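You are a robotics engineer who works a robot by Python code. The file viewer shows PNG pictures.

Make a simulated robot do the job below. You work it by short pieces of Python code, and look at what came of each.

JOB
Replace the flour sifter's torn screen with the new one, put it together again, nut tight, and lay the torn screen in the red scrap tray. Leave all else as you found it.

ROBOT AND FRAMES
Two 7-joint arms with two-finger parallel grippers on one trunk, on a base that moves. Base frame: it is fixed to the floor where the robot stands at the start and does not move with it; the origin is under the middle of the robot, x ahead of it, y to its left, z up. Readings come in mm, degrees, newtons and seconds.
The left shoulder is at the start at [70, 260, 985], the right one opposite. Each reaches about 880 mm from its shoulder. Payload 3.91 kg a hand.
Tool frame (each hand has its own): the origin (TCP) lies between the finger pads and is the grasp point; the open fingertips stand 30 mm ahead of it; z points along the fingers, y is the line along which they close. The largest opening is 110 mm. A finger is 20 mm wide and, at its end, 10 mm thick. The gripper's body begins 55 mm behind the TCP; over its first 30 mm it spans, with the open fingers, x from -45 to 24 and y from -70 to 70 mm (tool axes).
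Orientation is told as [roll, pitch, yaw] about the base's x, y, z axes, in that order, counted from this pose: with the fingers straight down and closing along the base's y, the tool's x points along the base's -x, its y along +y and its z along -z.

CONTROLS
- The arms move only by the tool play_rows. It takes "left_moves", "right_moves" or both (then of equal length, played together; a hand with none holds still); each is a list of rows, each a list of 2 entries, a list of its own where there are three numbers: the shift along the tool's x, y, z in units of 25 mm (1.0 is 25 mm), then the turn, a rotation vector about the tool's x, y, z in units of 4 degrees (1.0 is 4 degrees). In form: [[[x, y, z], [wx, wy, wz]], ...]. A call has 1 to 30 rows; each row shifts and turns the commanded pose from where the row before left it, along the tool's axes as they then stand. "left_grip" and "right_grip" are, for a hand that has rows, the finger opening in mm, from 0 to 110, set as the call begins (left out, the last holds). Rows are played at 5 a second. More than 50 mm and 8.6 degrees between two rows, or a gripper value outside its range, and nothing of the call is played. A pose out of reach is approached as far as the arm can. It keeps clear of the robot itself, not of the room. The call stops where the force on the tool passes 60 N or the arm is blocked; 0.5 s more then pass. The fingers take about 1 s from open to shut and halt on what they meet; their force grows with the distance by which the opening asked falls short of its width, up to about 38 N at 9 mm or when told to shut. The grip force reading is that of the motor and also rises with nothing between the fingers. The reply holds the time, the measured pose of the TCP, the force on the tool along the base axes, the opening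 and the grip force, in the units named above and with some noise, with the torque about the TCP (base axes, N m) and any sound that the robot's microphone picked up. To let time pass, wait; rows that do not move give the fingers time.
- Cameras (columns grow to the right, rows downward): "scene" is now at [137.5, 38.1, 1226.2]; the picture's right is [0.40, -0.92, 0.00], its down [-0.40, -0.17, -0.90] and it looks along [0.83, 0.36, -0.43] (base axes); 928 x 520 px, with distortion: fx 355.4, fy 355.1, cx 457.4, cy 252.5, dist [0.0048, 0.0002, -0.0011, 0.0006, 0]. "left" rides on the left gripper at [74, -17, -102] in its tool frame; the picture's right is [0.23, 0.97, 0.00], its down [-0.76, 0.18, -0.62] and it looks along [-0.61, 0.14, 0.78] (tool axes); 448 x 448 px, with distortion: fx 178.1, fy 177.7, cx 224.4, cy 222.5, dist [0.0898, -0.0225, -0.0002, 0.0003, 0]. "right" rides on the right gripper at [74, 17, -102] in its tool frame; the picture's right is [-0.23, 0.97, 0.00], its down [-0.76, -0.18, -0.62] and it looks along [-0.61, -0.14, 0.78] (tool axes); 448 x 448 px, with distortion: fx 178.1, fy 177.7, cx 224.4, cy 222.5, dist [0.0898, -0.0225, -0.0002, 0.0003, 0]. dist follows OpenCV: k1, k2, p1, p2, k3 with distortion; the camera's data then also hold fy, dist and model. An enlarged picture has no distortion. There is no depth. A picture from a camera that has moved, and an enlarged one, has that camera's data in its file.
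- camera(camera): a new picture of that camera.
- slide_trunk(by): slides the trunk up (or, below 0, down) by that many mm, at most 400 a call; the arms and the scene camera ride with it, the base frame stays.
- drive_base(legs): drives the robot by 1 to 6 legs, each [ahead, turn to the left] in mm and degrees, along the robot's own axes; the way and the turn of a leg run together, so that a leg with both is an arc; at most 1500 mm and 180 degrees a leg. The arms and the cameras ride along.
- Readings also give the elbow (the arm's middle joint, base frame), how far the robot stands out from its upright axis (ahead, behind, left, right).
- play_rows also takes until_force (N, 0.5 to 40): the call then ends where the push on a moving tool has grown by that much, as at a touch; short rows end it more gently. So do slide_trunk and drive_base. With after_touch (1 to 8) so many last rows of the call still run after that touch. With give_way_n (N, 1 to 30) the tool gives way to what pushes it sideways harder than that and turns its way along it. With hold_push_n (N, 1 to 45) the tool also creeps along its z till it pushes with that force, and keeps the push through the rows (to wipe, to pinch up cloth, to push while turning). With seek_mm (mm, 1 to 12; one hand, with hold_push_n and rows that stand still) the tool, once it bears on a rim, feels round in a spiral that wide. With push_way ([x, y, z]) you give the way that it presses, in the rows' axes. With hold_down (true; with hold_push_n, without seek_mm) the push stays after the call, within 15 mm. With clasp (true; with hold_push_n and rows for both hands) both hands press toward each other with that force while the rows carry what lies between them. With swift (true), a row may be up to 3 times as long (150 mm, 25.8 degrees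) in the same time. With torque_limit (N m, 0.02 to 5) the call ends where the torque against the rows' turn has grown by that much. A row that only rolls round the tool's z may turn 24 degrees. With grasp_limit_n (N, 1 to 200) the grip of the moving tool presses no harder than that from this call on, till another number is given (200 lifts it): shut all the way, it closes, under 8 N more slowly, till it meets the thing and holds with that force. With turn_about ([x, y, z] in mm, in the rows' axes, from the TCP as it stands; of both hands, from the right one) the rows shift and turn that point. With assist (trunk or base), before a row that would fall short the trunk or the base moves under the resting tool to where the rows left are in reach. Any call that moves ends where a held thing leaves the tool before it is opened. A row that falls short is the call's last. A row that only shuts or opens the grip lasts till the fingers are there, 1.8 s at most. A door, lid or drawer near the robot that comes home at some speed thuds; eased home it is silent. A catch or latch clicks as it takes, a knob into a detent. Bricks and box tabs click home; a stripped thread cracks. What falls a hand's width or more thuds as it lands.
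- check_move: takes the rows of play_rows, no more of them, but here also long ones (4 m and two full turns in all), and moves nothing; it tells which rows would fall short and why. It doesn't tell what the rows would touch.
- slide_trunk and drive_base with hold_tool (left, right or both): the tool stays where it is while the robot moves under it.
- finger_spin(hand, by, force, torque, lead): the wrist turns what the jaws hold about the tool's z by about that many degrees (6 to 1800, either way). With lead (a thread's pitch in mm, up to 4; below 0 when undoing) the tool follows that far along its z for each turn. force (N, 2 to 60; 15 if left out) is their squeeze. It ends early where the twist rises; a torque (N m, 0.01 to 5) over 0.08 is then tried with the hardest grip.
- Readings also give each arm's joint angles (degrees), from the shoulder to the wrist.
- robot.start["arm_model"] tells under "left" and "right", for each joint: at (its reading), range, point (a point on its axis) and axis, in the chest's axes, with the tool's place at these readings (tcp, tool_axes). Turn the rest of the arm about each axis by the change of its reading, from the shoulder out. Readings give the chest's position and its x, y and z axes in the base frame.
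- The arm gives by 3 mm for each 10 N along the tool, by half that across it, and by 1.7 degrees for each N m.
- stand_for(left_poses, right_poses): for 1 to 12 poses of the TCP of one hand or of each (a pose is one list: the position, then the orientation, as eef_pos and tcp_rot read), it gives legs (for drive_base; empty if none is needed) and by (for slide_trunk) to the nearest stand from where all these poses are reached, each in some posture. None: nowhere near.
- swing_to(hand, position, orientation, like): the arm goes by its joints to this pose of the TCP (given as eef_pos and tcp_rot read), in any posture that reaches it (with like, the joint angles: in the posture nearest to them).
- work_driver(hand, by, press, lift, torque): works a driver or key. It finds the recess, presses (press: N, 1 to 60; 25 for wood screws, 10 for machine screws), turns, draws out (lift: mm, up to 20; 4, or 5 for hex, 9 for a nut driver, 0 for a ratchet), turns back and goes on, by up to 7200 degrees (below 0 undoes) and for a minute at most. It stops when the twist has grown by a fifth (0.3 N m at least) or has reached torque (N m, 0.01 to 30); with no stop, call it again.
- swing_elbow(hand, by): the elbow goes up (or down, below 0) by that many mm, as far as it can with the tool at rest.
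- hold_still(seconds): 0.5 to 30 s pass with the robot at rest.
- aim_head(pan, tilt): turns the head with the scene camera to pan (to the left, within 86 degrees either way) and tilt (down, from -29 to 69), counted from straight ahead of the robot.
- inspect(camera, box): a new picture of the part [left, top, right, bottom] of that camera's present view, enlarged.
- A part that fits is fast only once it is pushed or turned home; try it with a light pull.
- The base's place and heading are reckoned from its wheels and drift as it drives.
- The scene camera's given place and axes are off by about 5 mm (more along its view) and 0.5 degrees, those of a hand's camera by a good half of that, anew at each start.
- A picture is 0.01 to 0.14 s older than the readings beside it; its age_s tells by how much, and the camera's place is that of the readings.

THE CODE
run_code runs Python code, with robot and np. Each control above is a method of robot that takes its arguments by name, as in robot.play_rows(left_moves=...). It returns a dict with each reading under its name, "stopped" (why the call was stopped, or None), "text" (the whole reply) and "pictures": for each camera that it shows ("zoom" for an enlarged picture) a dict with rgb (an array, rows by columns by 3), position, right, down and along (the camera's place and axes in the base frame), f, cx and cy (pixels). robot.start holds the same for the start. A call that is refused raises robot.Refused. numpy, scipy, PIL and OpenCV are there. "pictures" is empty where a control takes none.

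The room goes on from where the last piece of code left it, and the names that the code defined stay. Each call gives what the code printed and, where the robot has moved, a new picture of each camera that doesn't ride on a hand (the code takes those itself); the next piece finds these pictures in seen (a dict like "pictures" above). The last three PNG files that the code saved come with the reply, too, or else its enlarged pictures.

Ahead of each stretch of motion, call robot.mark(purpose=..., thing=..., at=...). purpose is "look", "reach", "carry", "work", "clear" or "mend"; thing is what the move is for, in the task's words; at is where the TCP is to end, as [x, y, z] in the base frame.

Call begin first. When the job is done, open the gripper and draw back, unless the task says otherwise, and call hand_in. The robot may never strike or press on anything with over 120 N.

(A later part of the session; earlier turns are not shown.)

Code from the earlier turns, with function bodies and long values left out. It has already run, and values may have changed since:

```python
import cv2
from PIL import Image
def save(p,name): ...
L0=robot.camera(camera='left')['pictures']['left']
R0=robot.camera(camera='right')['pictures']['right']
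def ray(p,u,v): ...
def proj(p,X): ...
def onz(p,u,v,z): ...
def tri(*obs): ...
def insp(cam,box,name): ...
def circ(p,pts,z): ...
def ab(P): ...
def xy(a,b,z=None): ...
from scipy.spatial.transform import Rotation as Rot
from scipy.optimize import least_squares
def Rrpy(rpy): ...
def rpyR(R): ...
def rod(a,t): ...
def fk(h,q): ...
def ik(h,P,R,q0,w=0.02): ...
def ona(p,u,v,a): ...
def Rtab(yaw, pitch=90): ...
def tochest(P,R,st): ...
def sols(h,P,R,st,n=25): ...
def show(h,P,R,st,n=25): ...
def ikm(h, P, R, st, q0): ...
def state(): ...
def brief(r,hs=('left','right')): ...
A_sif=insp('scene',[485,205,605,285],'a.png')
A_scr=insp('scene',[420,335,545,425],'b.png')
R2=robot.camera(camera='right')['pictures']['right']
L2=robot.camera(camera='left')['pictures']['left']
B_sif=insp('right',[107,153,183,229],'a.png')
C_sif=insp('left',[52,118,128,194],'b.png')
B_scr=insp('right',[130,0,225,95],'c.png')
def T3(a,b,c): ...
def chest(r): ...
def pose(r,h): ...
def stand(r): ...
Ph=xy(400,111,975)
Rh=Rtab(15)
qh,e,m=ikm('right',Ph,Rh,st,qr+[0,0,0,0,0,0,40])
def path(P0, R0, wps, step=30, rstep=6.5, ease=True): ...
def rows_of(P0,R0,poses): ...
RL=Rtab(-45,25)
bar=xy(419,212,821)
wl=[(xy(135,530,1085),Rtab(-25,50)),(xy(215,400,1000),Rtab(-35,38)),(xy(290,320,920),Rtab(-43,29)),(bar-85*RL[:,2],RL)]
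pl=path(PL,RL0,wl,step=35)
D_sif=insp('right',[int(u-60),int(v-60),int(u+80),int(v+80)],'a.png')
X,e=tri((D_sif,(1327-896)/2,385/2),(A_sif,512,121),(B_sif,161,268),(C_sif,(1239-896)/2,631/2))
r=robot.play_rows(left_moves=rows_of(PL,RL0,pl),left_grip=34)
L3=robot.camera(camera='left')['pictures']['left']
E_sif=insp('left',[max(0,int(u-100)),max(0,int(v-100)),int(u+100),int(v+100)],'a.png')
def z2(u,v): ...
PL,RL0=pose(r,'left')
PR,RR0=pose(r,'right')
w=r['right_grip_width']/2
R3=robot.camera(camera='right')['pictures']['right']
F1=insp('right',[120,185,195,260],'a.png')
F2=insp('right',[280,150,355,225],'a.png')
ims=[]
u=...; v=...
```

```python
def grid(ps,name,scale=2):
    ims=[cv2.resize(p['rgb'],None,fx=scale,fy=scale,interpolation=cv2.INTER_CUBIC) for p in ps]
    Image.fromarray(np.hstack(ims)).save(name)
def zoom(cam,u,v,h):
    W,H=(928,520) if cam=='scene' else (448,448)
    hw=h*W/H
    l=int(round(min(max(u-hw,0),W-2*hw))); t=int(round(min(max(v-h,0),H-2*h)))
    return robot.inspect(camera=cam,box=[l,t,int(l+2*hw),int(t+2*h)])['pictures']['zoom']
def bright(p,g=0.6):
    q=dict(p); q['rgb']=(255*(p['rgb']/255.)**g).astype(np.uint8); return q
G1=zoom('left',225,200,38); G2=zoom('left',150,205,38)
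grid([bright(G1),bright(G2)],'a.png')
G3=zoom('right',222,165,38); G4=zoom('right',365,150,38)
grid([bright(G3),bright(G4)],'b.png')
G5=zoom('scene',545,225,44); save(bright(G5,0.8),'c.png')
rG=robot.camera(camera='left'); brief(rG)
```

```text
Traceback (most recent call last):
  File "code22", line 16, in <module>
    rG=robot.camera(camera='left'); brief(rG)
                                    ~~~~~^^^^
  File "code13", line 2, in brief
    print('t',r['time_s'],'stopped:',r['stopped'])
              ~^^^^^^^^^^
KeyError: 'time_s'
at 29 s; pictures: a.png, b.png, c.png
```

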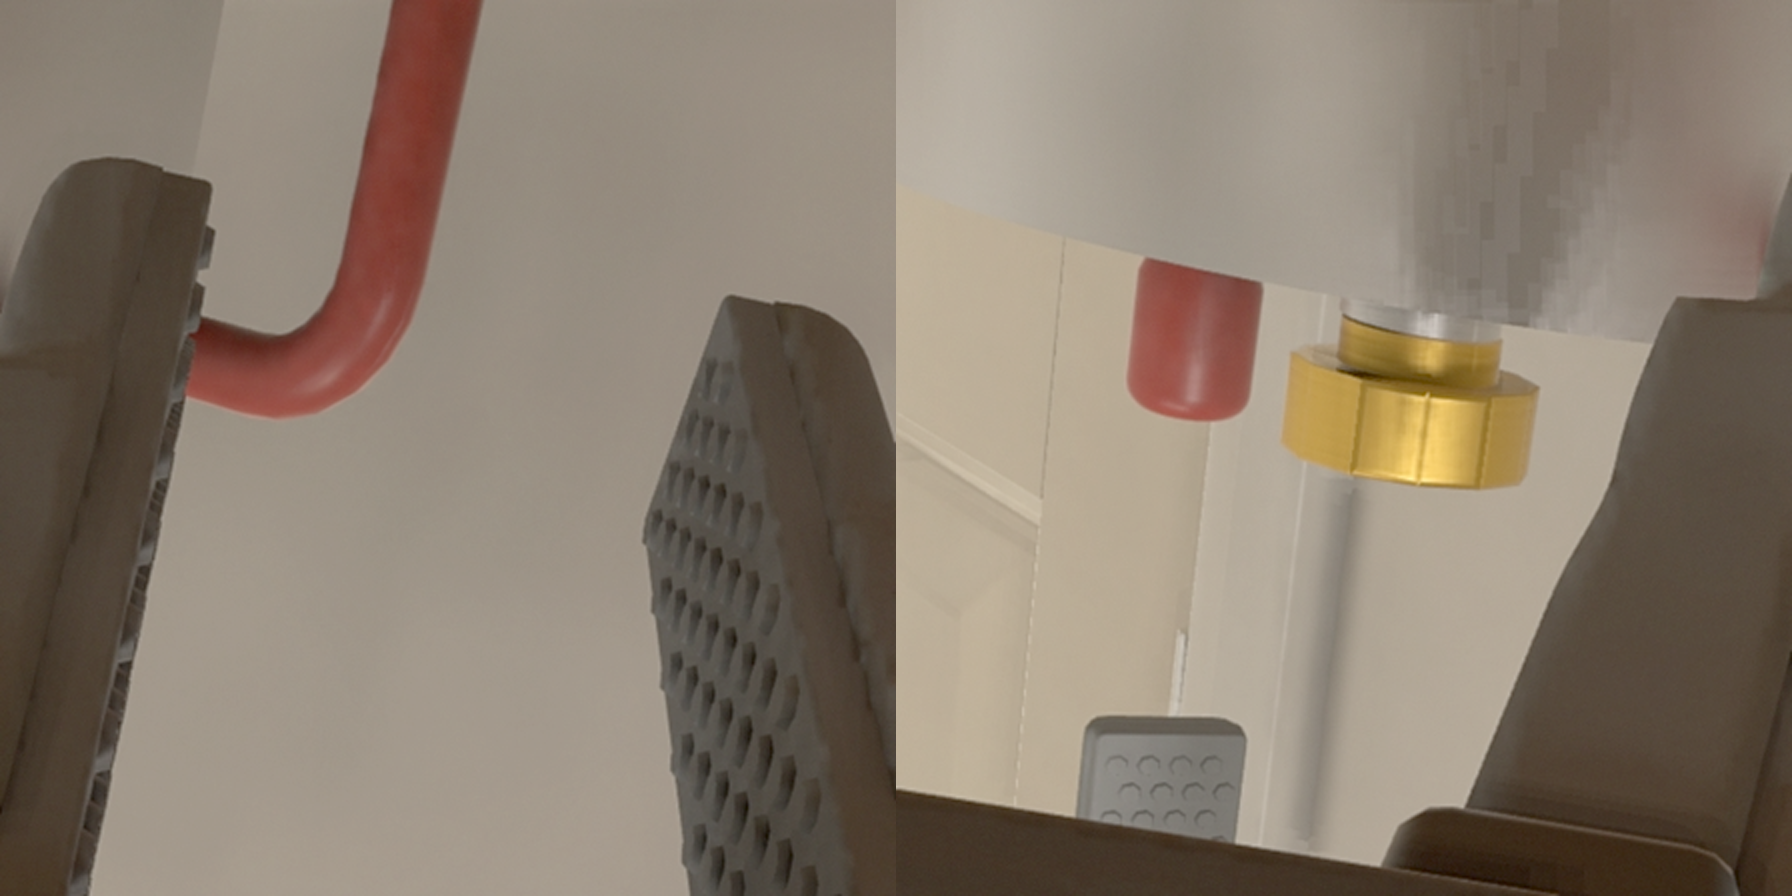

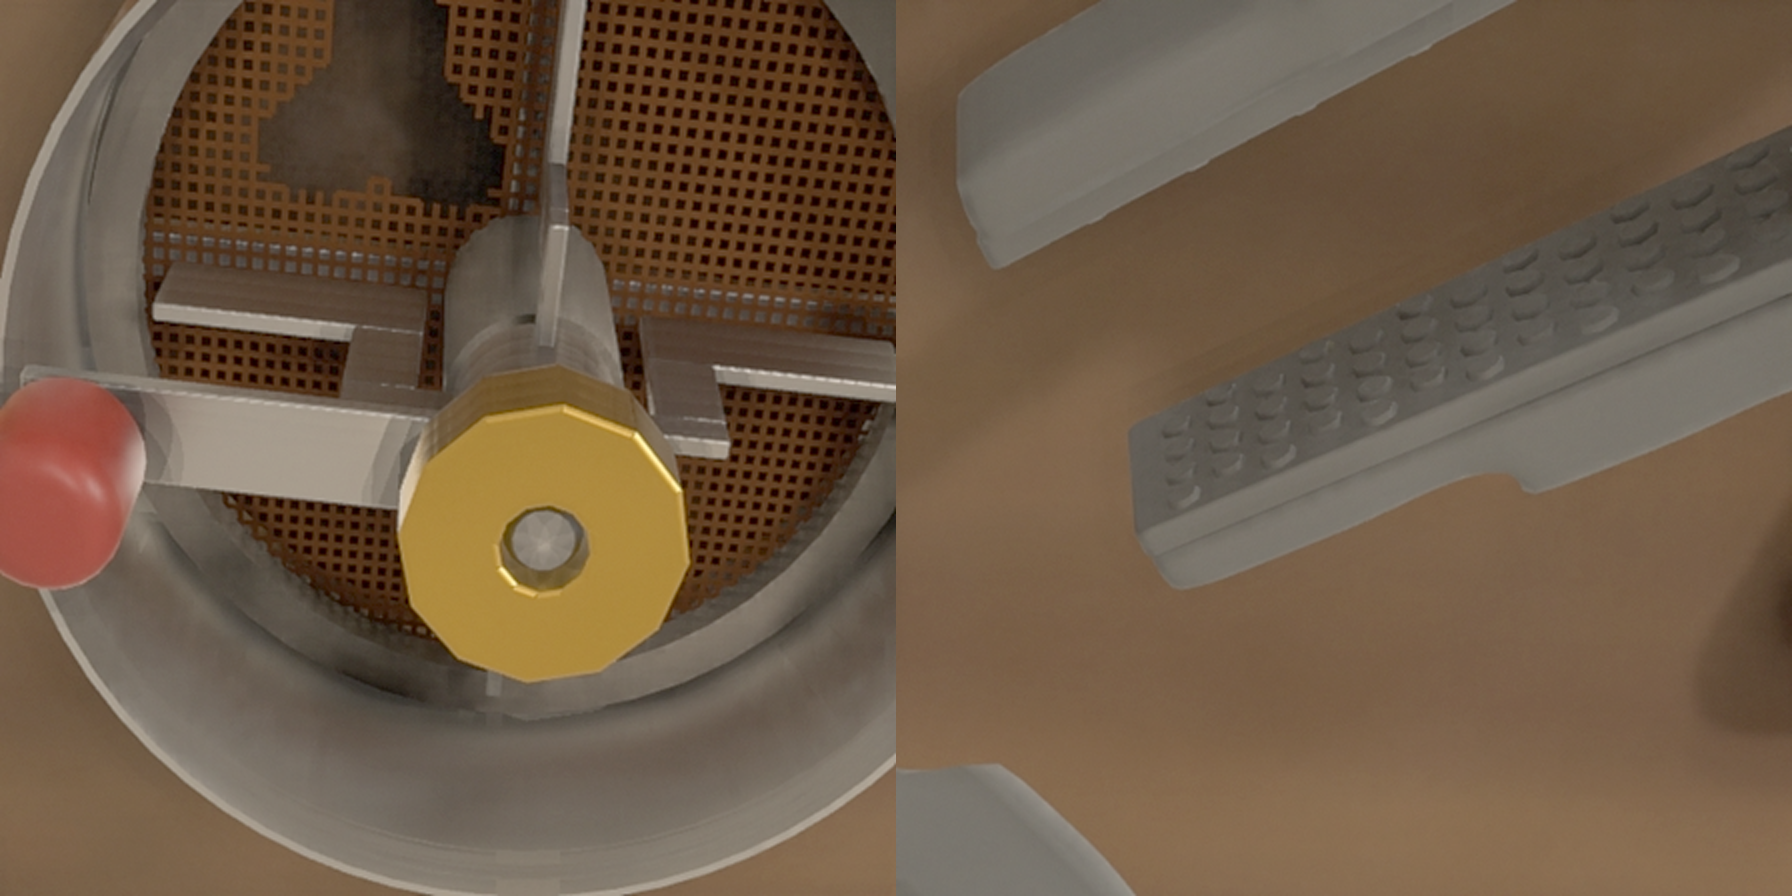

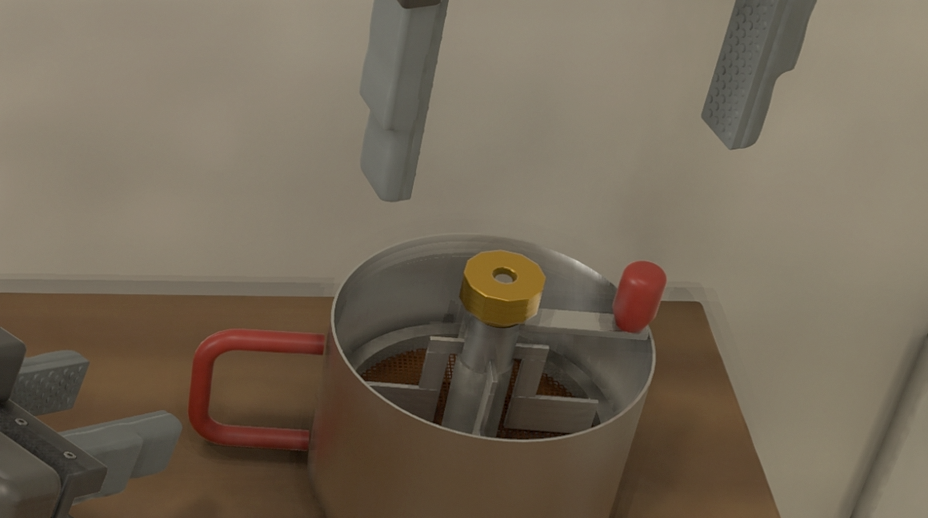

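```python
CORR={'left':np.zeros(6),'right':np.zeros(6),'scene':np.zeros(6)}
def fix(p,cam,c=None):
    c=CORR[cam] if c is None else c
    Rc=np.array([p['right'],p['down'],p['along']],float).T
    Rn=Rc@Rot.from_rotvec(np.radians(c[3:])).as_matrix()
    q=dict(p); q['position']=np.array(p['position'])+Rc@c[:3]; q['right'],q['down'],q['along']=Rn.T
    return q
PL,RL0=pose(r,'left'); PR,RR0=pose(r,'right')
wl_=33.8/2+0.7; wr_=110.2/2+0.7
fl=lambda x,s: PL+RL0@[x,s*wl_,30]
fr=lambda x,s: PR+RR0@[x,s*wr_,30]
h=lambda u,v:(u/2,v/2)
# (camera, picture, pixel, point (array or name), sigma in mm)
OBS=[('left',G1,h(213,181),fl(10,-1),.3),('left',G1,h(727,293),fl(10,1),.3),('left',G1,h(642,537),fl(-10,1),.3),
('left',G2,z2(1094,727),fr(10,-1),.6),('left',G2,z2(1248,737),fr(-10,-1),.6),('left',G2,z2(1404,457),'nut',.5),
('right',F1,h(458,128),fr(10,-1),.3),('right',F1,h(573,345),fr(-10,-1),.3),('right',F2,z2(1081,190),fr(10,1),.3),('right',F2,z2(1081,463),fr(-10,1),.3),
('right',G4,z2(1128,428),fl(10,1),.6),('right',G4,z2(1138,538),fl(-10,1),.6),('right',G4,z2(997,269),fl(-10,-1),.6),
('right',G3,h(544.5,549),'nut',.4),
('scene',G5,(504.5,274),'nut',.8),('scene',G5,(701,116),fr(-10,-1),.9),('scene',G5,(730,149),fr(10,-1),.9),('scene',G5,(411,199),fr(10,1),.9),('scene',G5,(89,365),fl(-10,1),.9),('scene',G5,(74,408),fl(10,1),.9),
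('scene',A_sif,(512,121),'nut',1.5),('right',B_sif,(161,268),'nut',1.5),('left',C_sif,z2(1239,631),'nut',1.5),
('scene',A_scr,(463.5,198),'hub',1.5),('right',B_scr,(205,222),'hub',1.5),
('scene',G5,(201,387),'bar',1.0),('right',B_sif,h(811,440),'bar',2),('left',E_sif,z2(1503,440),'bar',1.0)]
PTS={'nut':xy(411,115,883),'hub':xy(118,260,819),'bar':xy(417,215,821)}
def BA(verbose=True):
    names=list(PTS); cams=['left','right','scene']
    def f(x):
        res=[]; C={c:x[6*i:6*i+6] for i,c in enumerate(cams)}; X={n:x[18+3*i:21+3*i] for i,n in enumerate(names)}
        for cam,p,uv,pt,s in OBS:
            q=fix(p,cam,C[cam]); o,d=ray(q,*uv); P=X[pt] if isinstance(pt,str) else pt
            res+=list(np.cross(d,P-o)/s)
        for c in cams:
            k=1 if c=='scene' else 0.6
            res+=list(C[c][:3]/(np.array([4,4,6])*k))+list(C[c][3:]/(0.5*k))
        return np.array(res)
    x0=np.r_[np.concatenate([CORR[c] for c in cams]),np.concatenate([PTS[n] for n in names])]
    s=least_squares(f,x0)
    for i,c in enumerate(cams): CORR[c]=s.x[6*i:6*i+6]; print(c,np.round(CORR[c],2).tolist())
    for i,n in enumerate(names): PTS[n]=s.x[18+3*i:21+3*i]; print(n,ab(PTS[n]))
    if verbose: print([round(float(np.linalg.norm(s.fun[3*i:3*i+3])*o[4]),1) for i,o in enumerate(OBS)])
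BA()
```

```text
left [-1.09, -1.88, 2.47, -0.24, 0.02, -0.48]
right [-1.86, 4.41, -1.35, 0.57, 0.05, -0.22]
scene [-0.82, -2.43, 3.1, 0.21, -0.28, -0.24]
nut [408.5 116.5 888. ]
hub [116.4 261.6 833.7]
bar [417.1 215.4 823.8]
[0.2, 0.1, 0.3, 1.1, 0.1, 0.3, 0.2, 0.1, 0.2, 0.4, 0.7, 0.7, 0.2, 0.1, 0.3, 0.4, 0.3, 0.4, 1.3, 0.9, 0.1, 0.3, 1.5, 0.5, 0.5, 0.7, 0.3, 0.6]
at 29 s; pictures: none, as the robot has not moved
```

```python
cR=lambda p:fix(p,'right'); cL=lambda p:fix(p,'left'); cS=lambda p:fix(p,'scene')
X,e=tri((cR(F1),*h(521,226)),(cS(G5),701,302)); print('table corner',ab(X),e)
def on_axis(p,u,v,c):
    # height at which a ray passes the vertical line through c
    o,d=ray(p,u,v); s=((c[:2]-o[:2])@d[:2])/(d[:2]@d[:2]); X=o+s*d; return round(X[2],1),round(float(np.linalg.norm(X[:2]-c[:2])),1)
N=PTS['nut']
for nm,uv in dict(top=(1404,457),bottom=(1415,369),collar=(1422,329),L=(1281,440),R=(1527,474),cL=(1342,316),cR=(1503,341)).items(): print(nm,on_axis(cL(G2),*z2(*uv),N))
print('nut circ',circ(cR(G3),[h(563,405),h(638,432),h(682,489),h(690,557),h(662,623),h(602,670),h(530,683),h(458,657),h(411,601),h(401,533),h(429,464),h(489,416)],N[2]))
vs=[ab(onz(cR(G3),*h(*uv),N[2]))-ab(N) for uv in [(563,405),(638,432),(682,489),(690,557),(662,623),(602,670),(530,683),(458,657),(411,601)]]
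print([round(np.degrees(np.arctan2(v[1],v[0]))%30,1) for v in vs])
for z in (854,858,862):
    c,R_,s=circ(cR(D_sif),[z2(*p) for p in [(1028,285),(1060,160),(1170,35),(1480,30),(1600,180),(1622,290),(1540,490),(1330,576),(1130,515)]],z); c2,R2_,s2=circ(cS(G5),[(331,314),(655,357),(492,439),(380,400),(600,424),(460,235),(370,258)],z); print(z,ab(np.r_[c,z]),R_,s,ab(np.r_[c2,z]),R2_,s2)
for nm,uv in dict(top=(270,340),bot=(270,436),bar=(201,387)).items(): print(nm,ab(ona(cS(G5),*uv,415)))
for z in (783,787,791): print(z,circ(cS(A_sif),[(296,345),(330,408),(400,447),(490,463),(570,447),(620,405)],z), ab(np.r_[circ(cS(A_sif),[(296,345),(330,408),(400,447),(490,463),(570,447),(620,405)],z)[0],z]))
print('knob',[(ab(X),e) for X,e in [tri((cS(G5),645,271),(cL(G2),*z2(1188,411)))]])
```

```text
table corner [515.7  -0.7 786.7] [0.07, 0.07]
top (np.float64(887.8), 0.3)
bottom (np.float64(877.2), 0.4)
collar (np.float64(872.3), 0.2)
L (np.float64(887.8), 13.8)
R (np.float64(887.5), 13.7)
cL (np.float64(872.4), 8.9)
cR (np.float64(872.1), 8.9)
nut circ (array([929.3, 341. ]), np.float64(13.9), np.float64(0.08))
[np.float64(26.0), np.float64(25.3), np.float64(26.7), np.float64(28.7), np.float64(29.0), np.float64(27.6), np.float64(27.6), np.float64(25.7), np.float64(24.6)]
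854 [412.2 116.9 854. ] 58.5 0.58 [416.9 114.1 854. ] 56.7 0.73
858 [410.6 116.7 858. ] 57.4 0.57 [412.3 115.5 858. ] 56.2 0.72
862 [409.1 116.5 862. ] 56.4 0.56 [407.7 117.  862. ] 55.8 0.71
top [415.  193.2 850.2]
bot [415.  188.1 801.8]
bar [415.  216.2 826.4]
783 (array([938.1, 340.4]), np.float64(57.3), np.float64(0.58)) [417.  114.2 783. ]
787 (array([933.8, 340.8]), np.float64(56.9), np.float64(0.58)) [412.9 115.5 787. ]
791 (array([929.5, 341.2]), np.float64(56.5), np.float64(0.58)) [408.8 116.8 791. ]
knob [(array([405.1,  70.2, 893.8]), [0.21, 0.21])]
at 29 s; pictures: none, as the robot has not moved
```

```python
zt=788
def resample(P0,R0,poses,n):
    from scipy.spatial.transform import Slerp
    Ps=np.array([P0]+[p for p,_ in poses]); sl=Slerp(np.arange(len(Ps)),Rot.from_matrix(np.array([R0]+[R for _,R in poses])))
    ts=np.linspace(0,len(Ps)-1,n+1)[1:]
    return [(np.array([np.interp(t,np.arange(len(Ps)),Ps[:,k]) for k in range(3)]),sl(t).as_matrix()) for t in ts]
LAST={'r':r}
def move(left=None,right=None,step=30,rstep=6.5,nmin=0,check=False,**kw):
    r=LAST['r']; pl={}
    for hh,w in (('left',left),('right',right)):
        if w is not None:
            P0,R0=pose(r,hh); pl[hh]=(P0,R0,path(P0,R0,w,step,rstep))
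    n=max([len(v[2]) for v in pl.values()]+[nmin]); args={}
    for hh,(P0,R0,ps) in pl.items():
        if len(ps)!=n: ps=resample(P0,R0,ps,n)
        args[hh+'_moves']=rows_of(P0,R0,ps)
    if check:
        print(n,'rows:',robot.check_move(**args)['text']); return
    r=robot.play_rows(**args,**kw); LAST['r']=r; rep(r,list(pl)); return r
def rep(r,hs=('left','right')):
    LAST['r']=r
    print('t',r['time_s'],'stopped:',r['stopped'])
    for hh in hs:
        rp=np.array(r[hh+'_tcp_rot'])-[0,0,12.3]
        print(' ',hh,'ab',ab(r[hh+'_eef_pos']),'rpy',rp,'F',r[hh+'_ft_force'],'T',r[hh+'_torque'],'w',r[hh+'_grip_width'],'g',r[hh+'_grasp_force'],'q',np.round(r[hh+'_joint angles']).astype(int))
    known=('time_s','left_','right_','trunk travel','robot x','stands out','chest','head pan')
    for l in r['text'].split('\n'):
        if not l.startswith(known): print('  >',l)
STILL=[[0,0,0],[0,0,0]]
def grip(hh,w,n=1,**kw):
    r=robot.play_rows(**{hh+'_moves':[STILL]*n,hh+'_grip':w},**kw); rep(r,[hh]); return r
def mark(purpose,thing,at): robot.mark(purpose=purpose,thing=thing,at=[round(float(x),1) for x in at])
RL=Rtab(-45,35); bar=xy(416.3,215.5,828.5); PLg=bar-18*RL[:,2]
Nz=N[2]; PRn=np.r_[N[:2],908.3]
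wl=[(bar-55*RL[:,2],RL),(PLg,RL)]; wr=[(np.r_[N[:2],945],Rtab(12)),(PRn,Rtab(12))]
move(left=wl,right=wr,step=12,nmin=11,check=True)
mark('reach',"the flour sifter's handle and the nut",PLg)
r=move(left=wl,right=wr,step=12,nmin=11,right_grip=40)
G1=zoom('left',200,200,70); G3=zoom('right',225,205,50)
grid([bright(G1),bright(G3)],'a.png')
PL,RL0=pose(r,'left'); print(proj(cL(G1),[PL+RL0@[0,0,18],bar,bar+[0,0,12],bar-[0,0,12]])*2)
```

```text
11 rows: every row is in reach
t 31.9 stopped: None
  left ab [405.6 227.  840.1] rpy [  0.  -55.1 -44.9] F [0.1, 0.4, 0.0] T [0.03, -0.03, -0.01] w 33.8 g 0.1 q [  80  -11 -110   51  -16   -3   97]
  right ab [407.4 115.7 906.9] rpy [-0.2  0.1 12.3] F [0.7, -0.6, -0.3] T [0.01, 0.02, 0.03] w 40.5 g 0.1 q [ 108   23 -128   66  -68   28  133]
  > left joints allow a turn about the tool's z of: [300.0, -150.0]
  > right joints allow a turn about the tool's z of: [40.0, -310.0]
[[605.3 451.3]
 [601.6 439.8]
 [581.9 538.7]
 [621.5 340. ]]
at 32 s; pictures: scene, a.png
```

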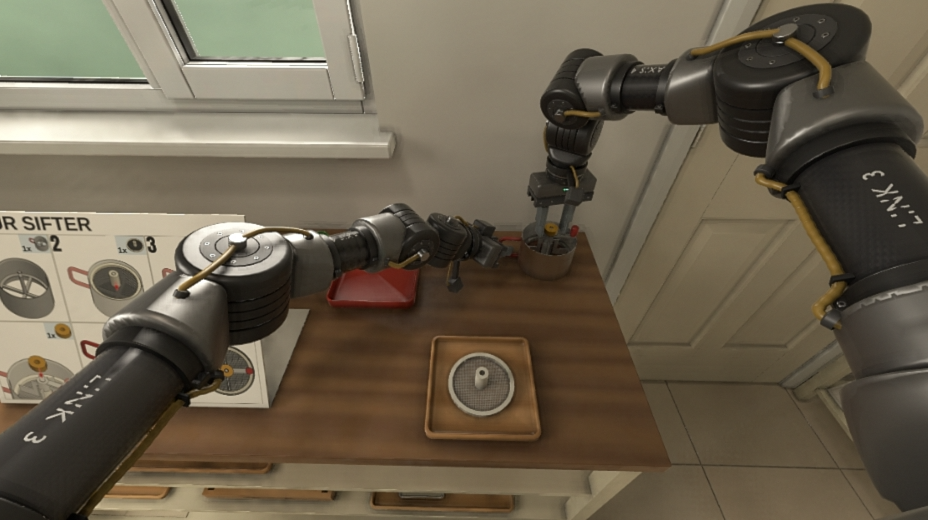

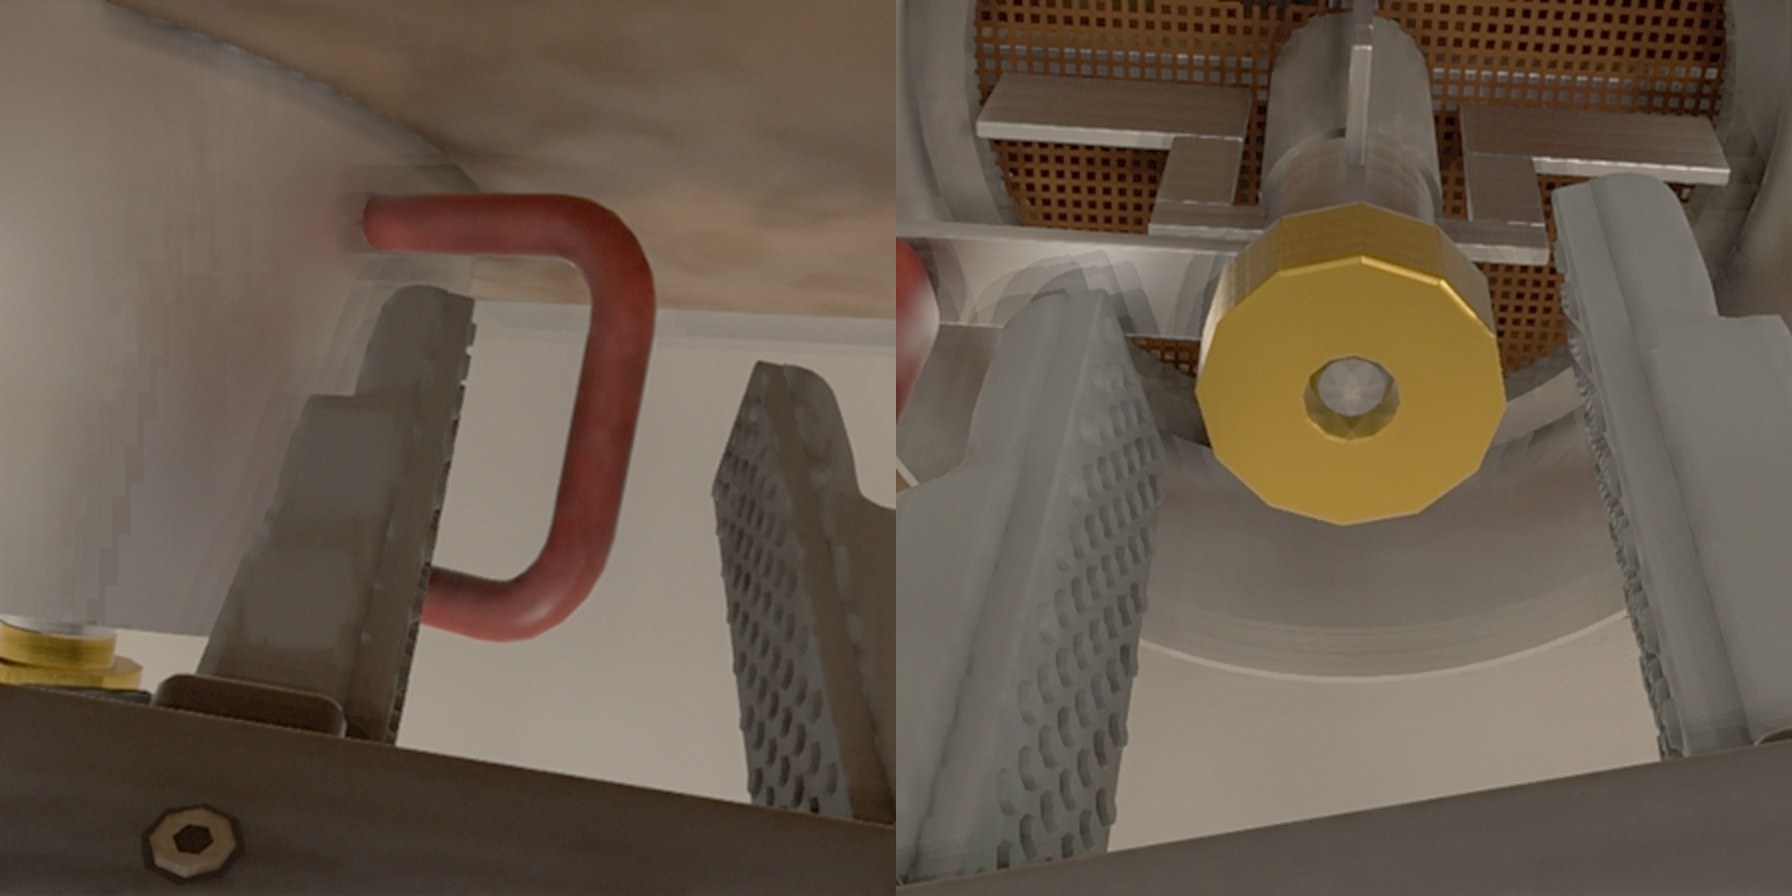

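```python
PR,RR0=pose(r,'right'); wr_=r['right_grip_width']/2+0.7
OBS+=[('right',G3,z2(1351.5,396),'nut',.3),('right',G3,z2(1104,290),PR+RR0@[10,-wr_,30],.3),('right',G3,z2(1165,440),PR+RR0@[-10,-wr_,30],.3),('right',G3,z2(1553,189),PR+RR0@[10,wr_,30],.3)]
BA()
def intool(r,hh,X):
    P,R=pose(r,hh); return R.T@(X-P)
print('nut in tool',intool(r,'right',PTS['nut']))
mark('reach',"the flour sifter's handle",PLg)
r=grip('left',0)
G3b=zoom('right',225,205,50); G1b=zoom('left',200,200,70)
grid([bright(G1b),bright(G3b)],'a.png'); rep(r,['right'])
```

```text
left [-1.06, -1.93, 2.53, -0.26, 0.02, -0.49]
right [-2.38, 3.0, -1.92, 0.26, 0.12, -0.14]
scene [-1.01, -2.22, 3.11, 0.23, -0.26, -0.25]
nut [408.7 116.3 888.2]
hub [117.5 261.6 831.7]
bar [417.5 215.2 823.8]
[0.2, 0.1, 0.3, 1.0, 0.2, 0.4, 0.7, 0.8, 0.9, 1.0, 0.8, 0.7, 0.1, 0.6, 0.1, 0.4, 0.4, 0.4, 1.2, 1.0, 0.2, 0.9, 1.5, 0.4, 0.4, 0.6, 1.0, 0.8, 0.4, 1.9, 0.7, 1.5]
nut in tool [-1.5  0.4 18.7]
t 32.7 stopped: None
  left ab [406.7 224.9 840.1] rpy [ -0.7 -55.1 -44.4] F [0.1, -0.4, -0.1] T [-0.32, 0.15, 0.01] w 7.6 g 38.2 q [  80  -11 -110   50  -16   -2   97]
  > left joints allow a turn about the tool's z of: [300.0, -150.0]
t 32.7 stopped: None
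  right ab [407.3 115.5 907.1] rpy [-0.2  0.1 12.3] F [0.6, 0.4, -0.5] T [0.0, 0.04, -0.02] w 40.5 g 0.1 q [ 108   23 -128   66  -68   27  133]
  > left joints allow a turn about the tool's z of: [300.0, -150.0]
at 33 s; pictures: scene, a.png
```

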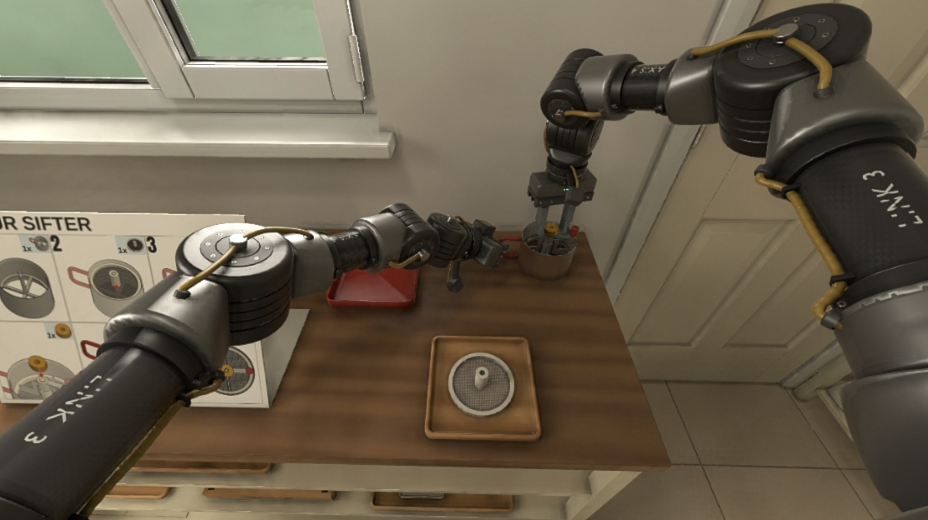

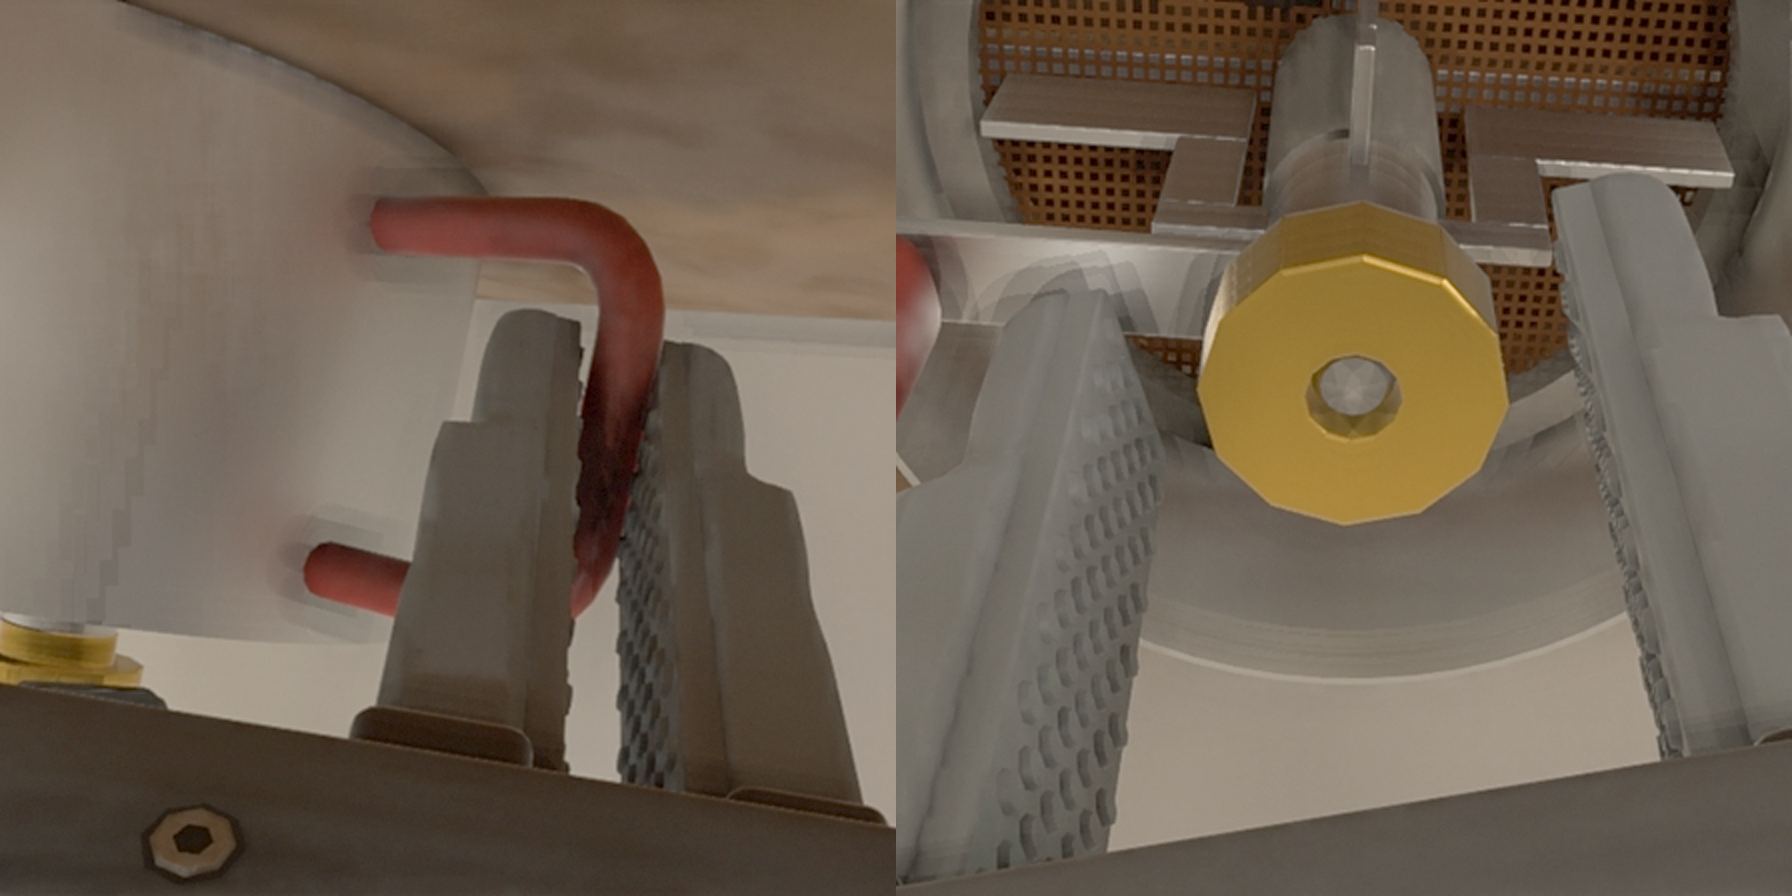

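```python
np.set_printoptions(precision=2,suppress=True)
for cam,p,uv,pt,s in OBS:
    if cam=='right' and not isinstance(pt,str):
        q=proj(cR(p),pt)[0]; print((np.array(uv)-q)/p['f']*np.linalg.norm(pt-p['position']), round(p['f']), p['cx'],p['cy'])
PR,RR0=pose(r,'right')
Fa=zoom('right',200,205,38); Fb=zoom('right',275,195,38)
for F in (Fa,Fb,F1,G3): print(RR0.T@(np.array(F['position'])-PR), F['f'],F['cx'],F['cy'])
ims=[]
for F in (Fa,Fb):
    im=cv2.resize(bright(F)['rgb'],None,fx=2,fy=2,interpolation=cv2.INTER_CUBIC)
    for y in (-wr_,wr_):
        for x in (10,-10):
            for z in (30,15,0):
                u,v=proj(cR(F),PR+RR0@[x,y,z])[0]*2+0.5; cv2.circle(im,(int(u),int(v)),3,(0,255,0),-1)
    ims.append(im)
Image.fromarray(np.hstack(ims)).save('a.png')
```

```text
[-0.56 -0.49] 1068 616.5 223.9
[-0.47 -0.71] 1068 616.5 223.9
[-0.22 -0.99] 1085 -324.0 432.7
[-0.04 -1.06] 1085 -324.0 432.7
[-0.21  1.03] 1092 -590.2 646.9
[0.04 0.88] 1092 -590.2 646.9
[-0.11  0.16] 1092 -590.2 646.9
[0.35 1.91] 804 221.3 301.4
[ 0.21 -0.66] 804 221.3 301.4
[0.6  1.43] 804 221.3 301.4
[  72.3    18.69 -103.44] 1055.3 366.5 326.3
[  72.3    18.69 -103.44] 1059.5 -71.2 385.5
[  82.9     9.96 -168.99] 1068.1 616.5 223.9
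[  72.12   18.83 -103.34] 804.2 221.3 301.4
at 33 s; pictures: a.png
```

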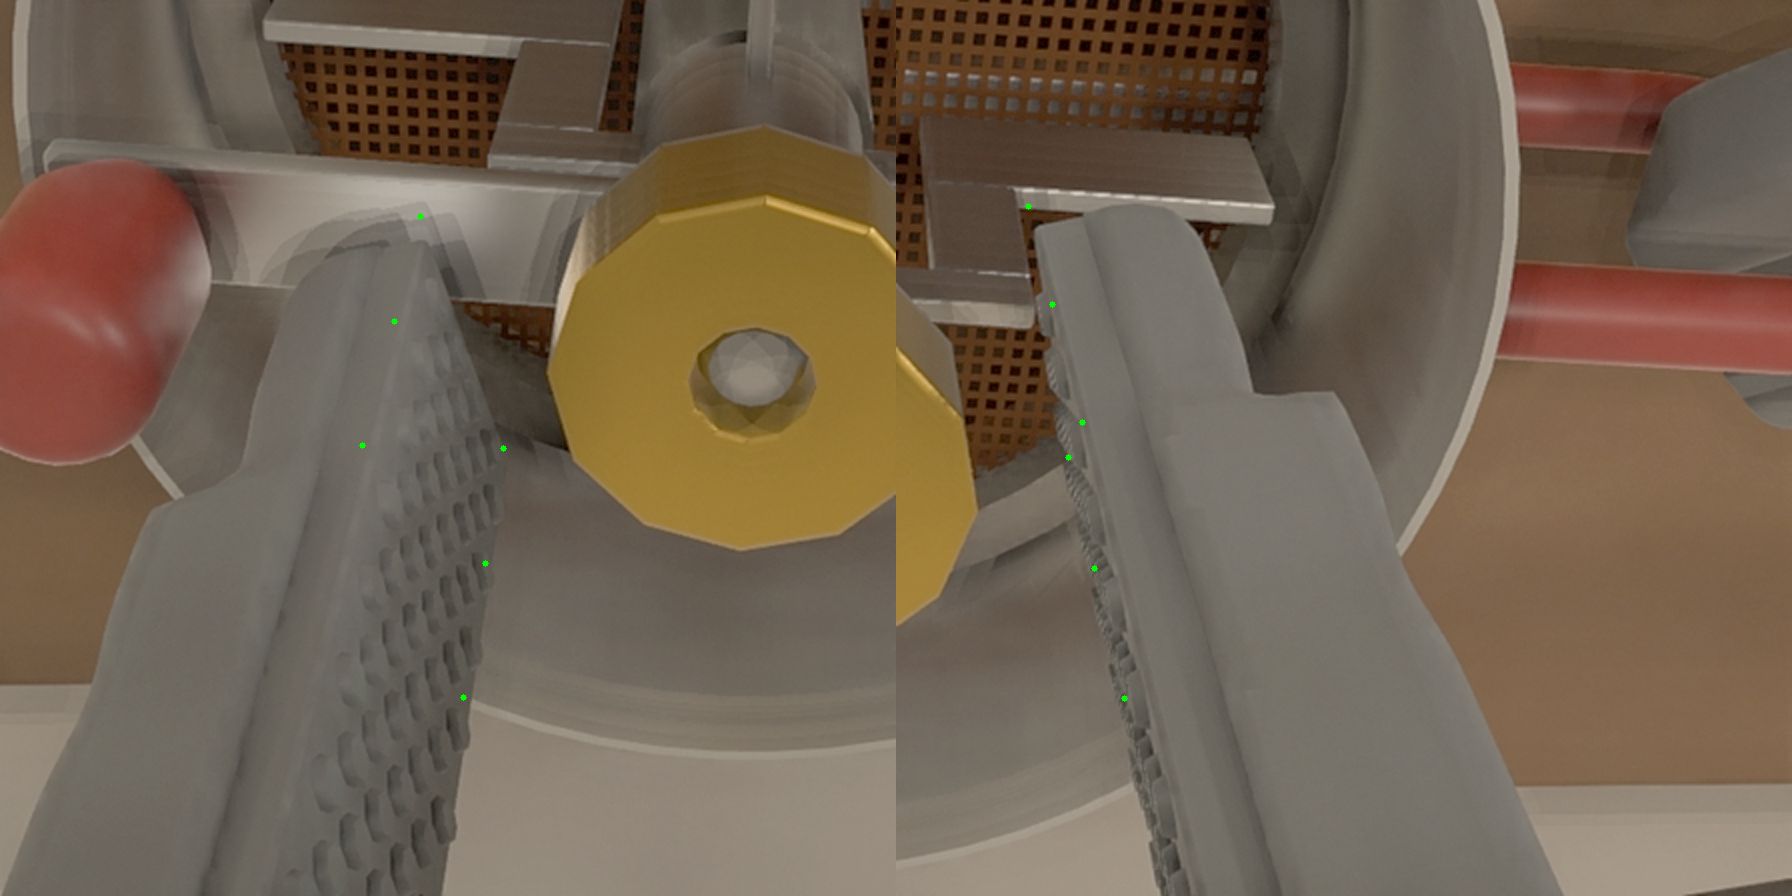

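```python
def rel(p,P,rpy):
    R=Rrpy(rpy); Rc=np.array([p['right'],p['down'],p['along']],float).T
    return R.T@(np.array(p['position'])-P), R.T@Rc
np.set_printoptions(precision=4,suppress=True)
for p,P,rpy in [(R0,[525.7,-38.4,1065.4],[0,0,0]),(R2,[702.2,541.7,1210.0],[-0.1,-0.1,25.5]),(D_sif,[922.7,332.9,975.1],[0.2,-0.1,27.2]),(F1,[923.0,333.2,974.9],[0.2,-0.2,27.3]),(Fa,r['right_eef_pos'],r['right_tcp_rot'])]:
    t,Rr=rel(p,np.array(P),rpy); print('R',t.round(2),Rr[:,2],Rr[:,0])
for p,P,rpy in [(L0,[453.6,441.7,1010.2],[-0.1,0,0]),(L2,[495.2,796.7,1110.4],[-0.1,-35,-6.7]),(E_sif,[854.6,479.8,855.3],[-0.2,-65.1,-32.3]),(G1b,r['left_eef_pos'],r['left_tcp_rot'])]:
    t,Rr=rel(p,np.array(P),rpy); print('L',t.round(2),Rr[:,2],Rr[:,0])
np.set_printoptions(precision=1,suppress=True)
for i in range(3): print(robot.camera(camera='right')['pictures']['right']['position'])
print(robot.camera(camera='right')['text'])
o,Rc=chest(r); p,R,_=fk('right',np.array(r['right_joint angles'])); print(o+Rc@p,r['right_eef_pos'])
```

```text
R [  74.4   18.3 -102.3] [-0.6064 -0.1408  0.7826] [-0.2262  0.9741  0.    ]
R [  73.49   16.79 -102.46] [-0.6043 -0.1399  0.7844] [-0.2268  0.974  -0.0009]
R [  74.14   18.08 -101.37] [-0.6095 -0.1408  0.7802] [-0.2272  0.9739 -0.0017]
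R [  74.02   18.04 -101.5 ] [-0.6075 -0.1409  0.7817] [-0.227   0.9739 -0.0007]
R [  72.3    18.69 -103.44] [-0.6065 -0.1425  0.7821] [-0.2287  0.9736  0.    ]
L [  73.9   -15.58 -102.97] [-0.6073  0.142   0.7817] [ 0.2272  0.9739 -0.0004]
L [  74.71  -17.24 -103.07] [-0.6064  0.1451  0.7818] [ 0.2295  0.9733 -0.0028]
L [  71.69  -15.19 -101.89] [-0.6083  0.1412  0.781 ] [0.228  0.9736 0.0016]
L [  72.88  -15.83 -103.93] [-0.6054  0.1419  0.7831] [0.2295 0.9732 0.0011]
[ 854.8  326.9 1010.6]
[ 854.8  326.9 1010.6]
[ 854.8  326.9 1010.6]
taken
[929.  340.2 907.5] [928.3, 339.6, 907.1]
at 33 s; pictures: none, as the robot has not moved
```

```python
def mount(hh):
    s=1 if hh=='right' else -1; ya=np.radians(13.1); pi_=np.radians(38.5)
    al=np.array([-np.sin(pi_)*np.cos(ya),-s*np.sin(pi_)*np.sin(ya),np.cos(pi_)]); ri=np.array([-s*np.sin(ya),np.cos(ya),0]); dn=np.cross(al,ri)
    return np.array([74,17*s,-102.]),np.array([ri,dn,al]).T
def toolpose(p,hh):
    t,Rm=mount(hh); Rc=np.array([p['right'],p['down'],p['along']],float).T
    R=Rot.from_matrix(Rc@Rm.T).as_matrix(); return np.array(p['position'])-R@t,R
def pose(r,hh): return toolpose(robot.camera(camera=hh)['pictures'][hh],hh)
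def fpt(p,hh,w,x,s): P,R=toolpose(p,hh); return P+R@[x,s*(w/2+0.7),30]
fl=lambda x,s: fpt(E_sif,'left',33.8,x,s); fr=lambda x,s: fpt(F1,'right',110.2,x,s); fr2=lambda x,s: fpt(G3,'right',40.3,x,s); fr3=lambda x,s: fpt(Fa,'right',40.3,x,s)
G1o=OBS[0][1]; G3o=OBS[13][1]
OBS=[('left',G1o,h(213,181),fl(10,-1),.3),('left',G1o,h(727,293),fl(10,1),.3),('left',G1o,h(642,537),fl(-10,1),.3),
('left',G2,z2(1094,727),fr(10,-1),.6),('left',G2,z2(1248,737),fr(-10,-1),.6),('left',G2,z2(1404,457),'nut',.5),
('right',F1,h(458,128),fr(10,-1),.3),('right',F1,h(573,345),fr(-10,-1),.3),('right',F2,z2(1081,190),fr(10,1),.3),('right',F2,z2(1081,463),fr(-10,1),.3),
('right',G4,z2(1128,428),fl(10,1),.6),('right',G4,z2(1138,538),fl(-10,1),.6),('right',G4,z2(997,269),fl(-10,-1),.6),
('right',G3o,h(544.5,549),'nut',.4),
('scene',G5,(504.5,274),'nut',.8),('scene',G5,(701,116),fr(-10,-1),.9),('scene',G5,(730,149),fr(10,-1),.9),('scene',G5,(411,199),fr(10,1),.9),('scene',G5,(89,365),fl(-10,1),.9),('scene',G5,(74,408),fl(10,1),.9),
('scene',A_sif,(512,121),'nut',1.5),('right',B_sif,(161,268),'nut',1.5),('left',C_sif,z2(1239,631),'nut',1.5),
('scene',A_scr,(463.5,198),'hub',1.5),('right',B_scr,(205,222),'hub',1.5),
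('right',G3,z2(1351.5,396),'nut',.3),('right',Fa,h(426,240),fr3(10,-1),.3),('right',Fa,h(506,458),fr3(-10,-1),.4),('right',Fb,z2(1036,228),fr3(10,1),.3)]
PTS.pop('bar'); BA()
PR,RR0=pose(r,'right'); print(ab(PR),rpyR(RR0))
X=onz(cR(G3b),*z2(1354,396),PTS['nut'][2]); print(ab(X),RR0.T@(X-PR))
print(circ(cR(G3b),[z2(*p) for p in [(1365,255),(1443,280),(1497,336),(1508,405),(1484,469),(1422,513),(1347,524),(1271,505),(1216,453),(1198,387),(1221,319),(1284,269)]],PTS['nut'][2]))
```

```text
left [0.32, 0.78, 4.18, -0.07, -0.18, -0.13]
right [-0.82, 2.36, -1.34, -0.12, 0.03, 0.15]
scene [-1.22, -1.26, 8.17, 0.56, -0.3, 0.37]
nut [409.  117.8 888.9]
hub [120.4 264.6 833.6]
[0.2, 0.1, 0.2, 0.2, 1.0, 0.2, 0.0, 0.2, 0.1, 0.1, 0.3, 0.2, 0.6, 0.3, 0.1, 0.4, 0.4, 1.0, 1.7, 0.6, 0.2, 1.7, 1.8, 0.2, 0.2, 0.2, 0.2, 0.8, 0.2]
[408.6 117.4 908.6] [-0.2  0.1 24.5]
[409.2 117.7 888.9] [-0.7  0.3 19.7]
(array([930. , 342.3]), np.float64(14.0), np.float64(0.11))
at 33 s; pictures: none, as the robot has not moved
```

```python
AX=np.array([930.0,342.3])
mark('work','the nut',np.r_[AX,908.6])
r=robot.play_rows(right_moves=rows_of(PR,RR0,[(np.r_[AX,908.8],Rtab(12))]),right_grip=34); rep(r,['right'])
r=robot.finger_spin(hand='right',by=-90,force=25,torque=1.0,lead=-1.5); rep(r)
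H1=zoom('right',225,205,60); H2=zoom('scene',545,235,44)
save(bright(H1),'a.png'); save(bright(H2,.8),'b.png')
P,R=toolpose(H1,'right'); print(ab(P),rpyR(R))
```

```text
t 33.5 stopped: None
  right ab [409.2 117.8 907.2] rpy [-0.3  0.1 11.7] F [-0.2, -0.1, 0.0] T [-0.02, -0.01, 0.0] w 34.2 g 0.1 q [ 108   23 -128   65  -68   27  134]
  > right joints allow a turn about the tool's z of: [40.0, -310.0]
t 40.2 stopped: None
  left ab [406.9 225.4 840. ] rpy [ -1.1 -55.2 -44. ] F [0.2, 1.5, 1.7] T [-0.35, 0.13, 0.01] w 7.5 g 38.5 q [  80  -11 -110   50  -15   -2   97]
  right ab [410.4 118.6 907.5] rpy [  0.    0.2 101.9] F [0.8, -0.2, -0.1] T [0.03, -0.02, -0.02] w 42.0 g 0.0 q [ 106   23 -124   63  -71   25   41]
  > fingers rolled: -90.0
  > strokes: 2
[410.2 118.1 908.9] [ -0.    0.1 114.1]
at 40 s; pictures: scene, a.png, b.png
```

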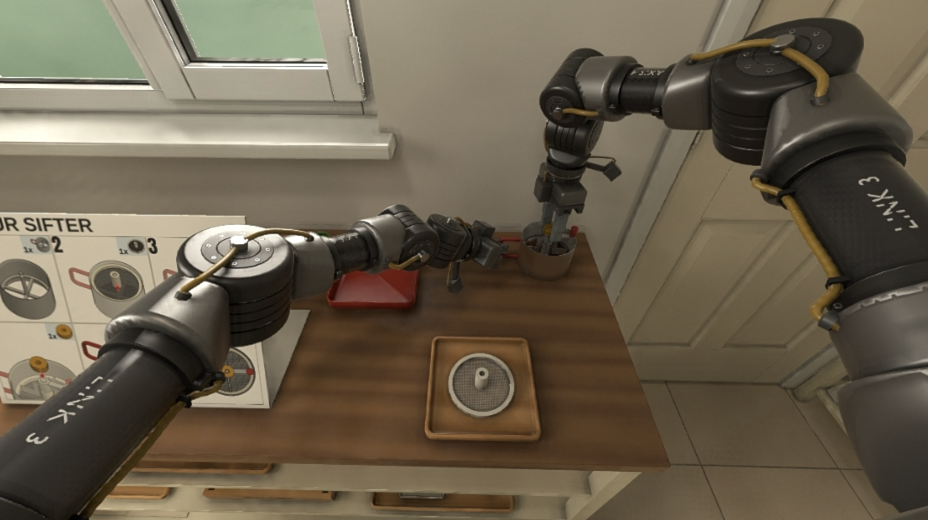

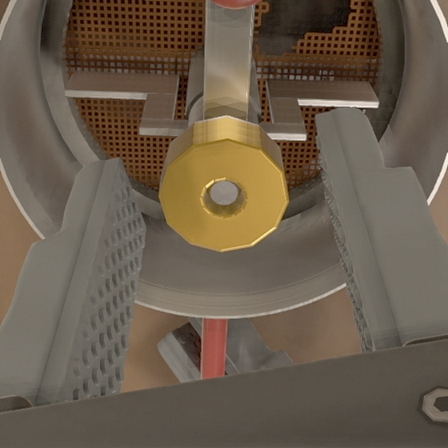

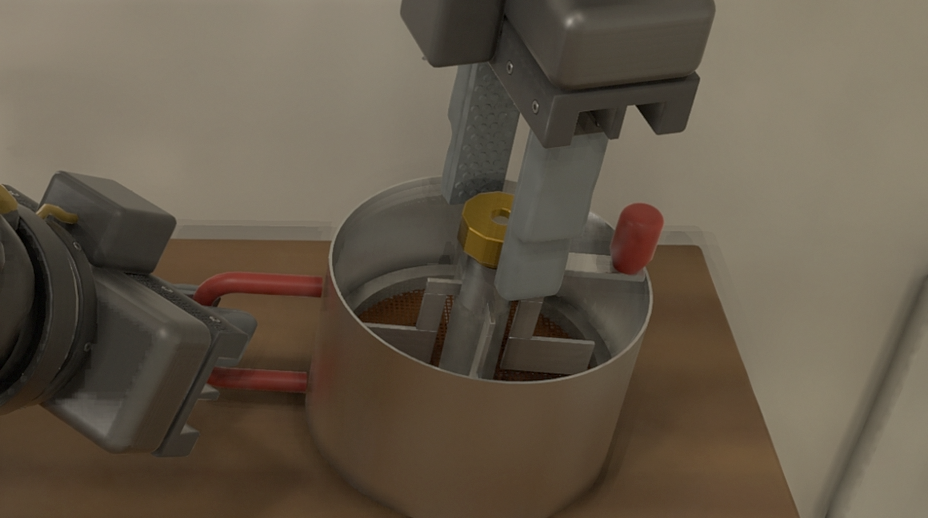

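```python
H3=zoom('left',130,232,38); H4=zoom('right',225,195,38)
grid([bright(H3),bright(H4)],'a.png')
H5=zoom('scene',590,185,44); save(bright(H5,.8),'b.png')
P,R=toolpose(H4,'right')
for z in (872.3+.8,877.2+.8,888.9): print(z,proj(cL(H3),np.r_[AX,z])[0]*2)
```

```text
873.0999999999999 [543.2 390.1]
878.0 [533.6 443.1]
888.9 [512.3 560.3]
at 40 s; pictures: a.png, b.png
```

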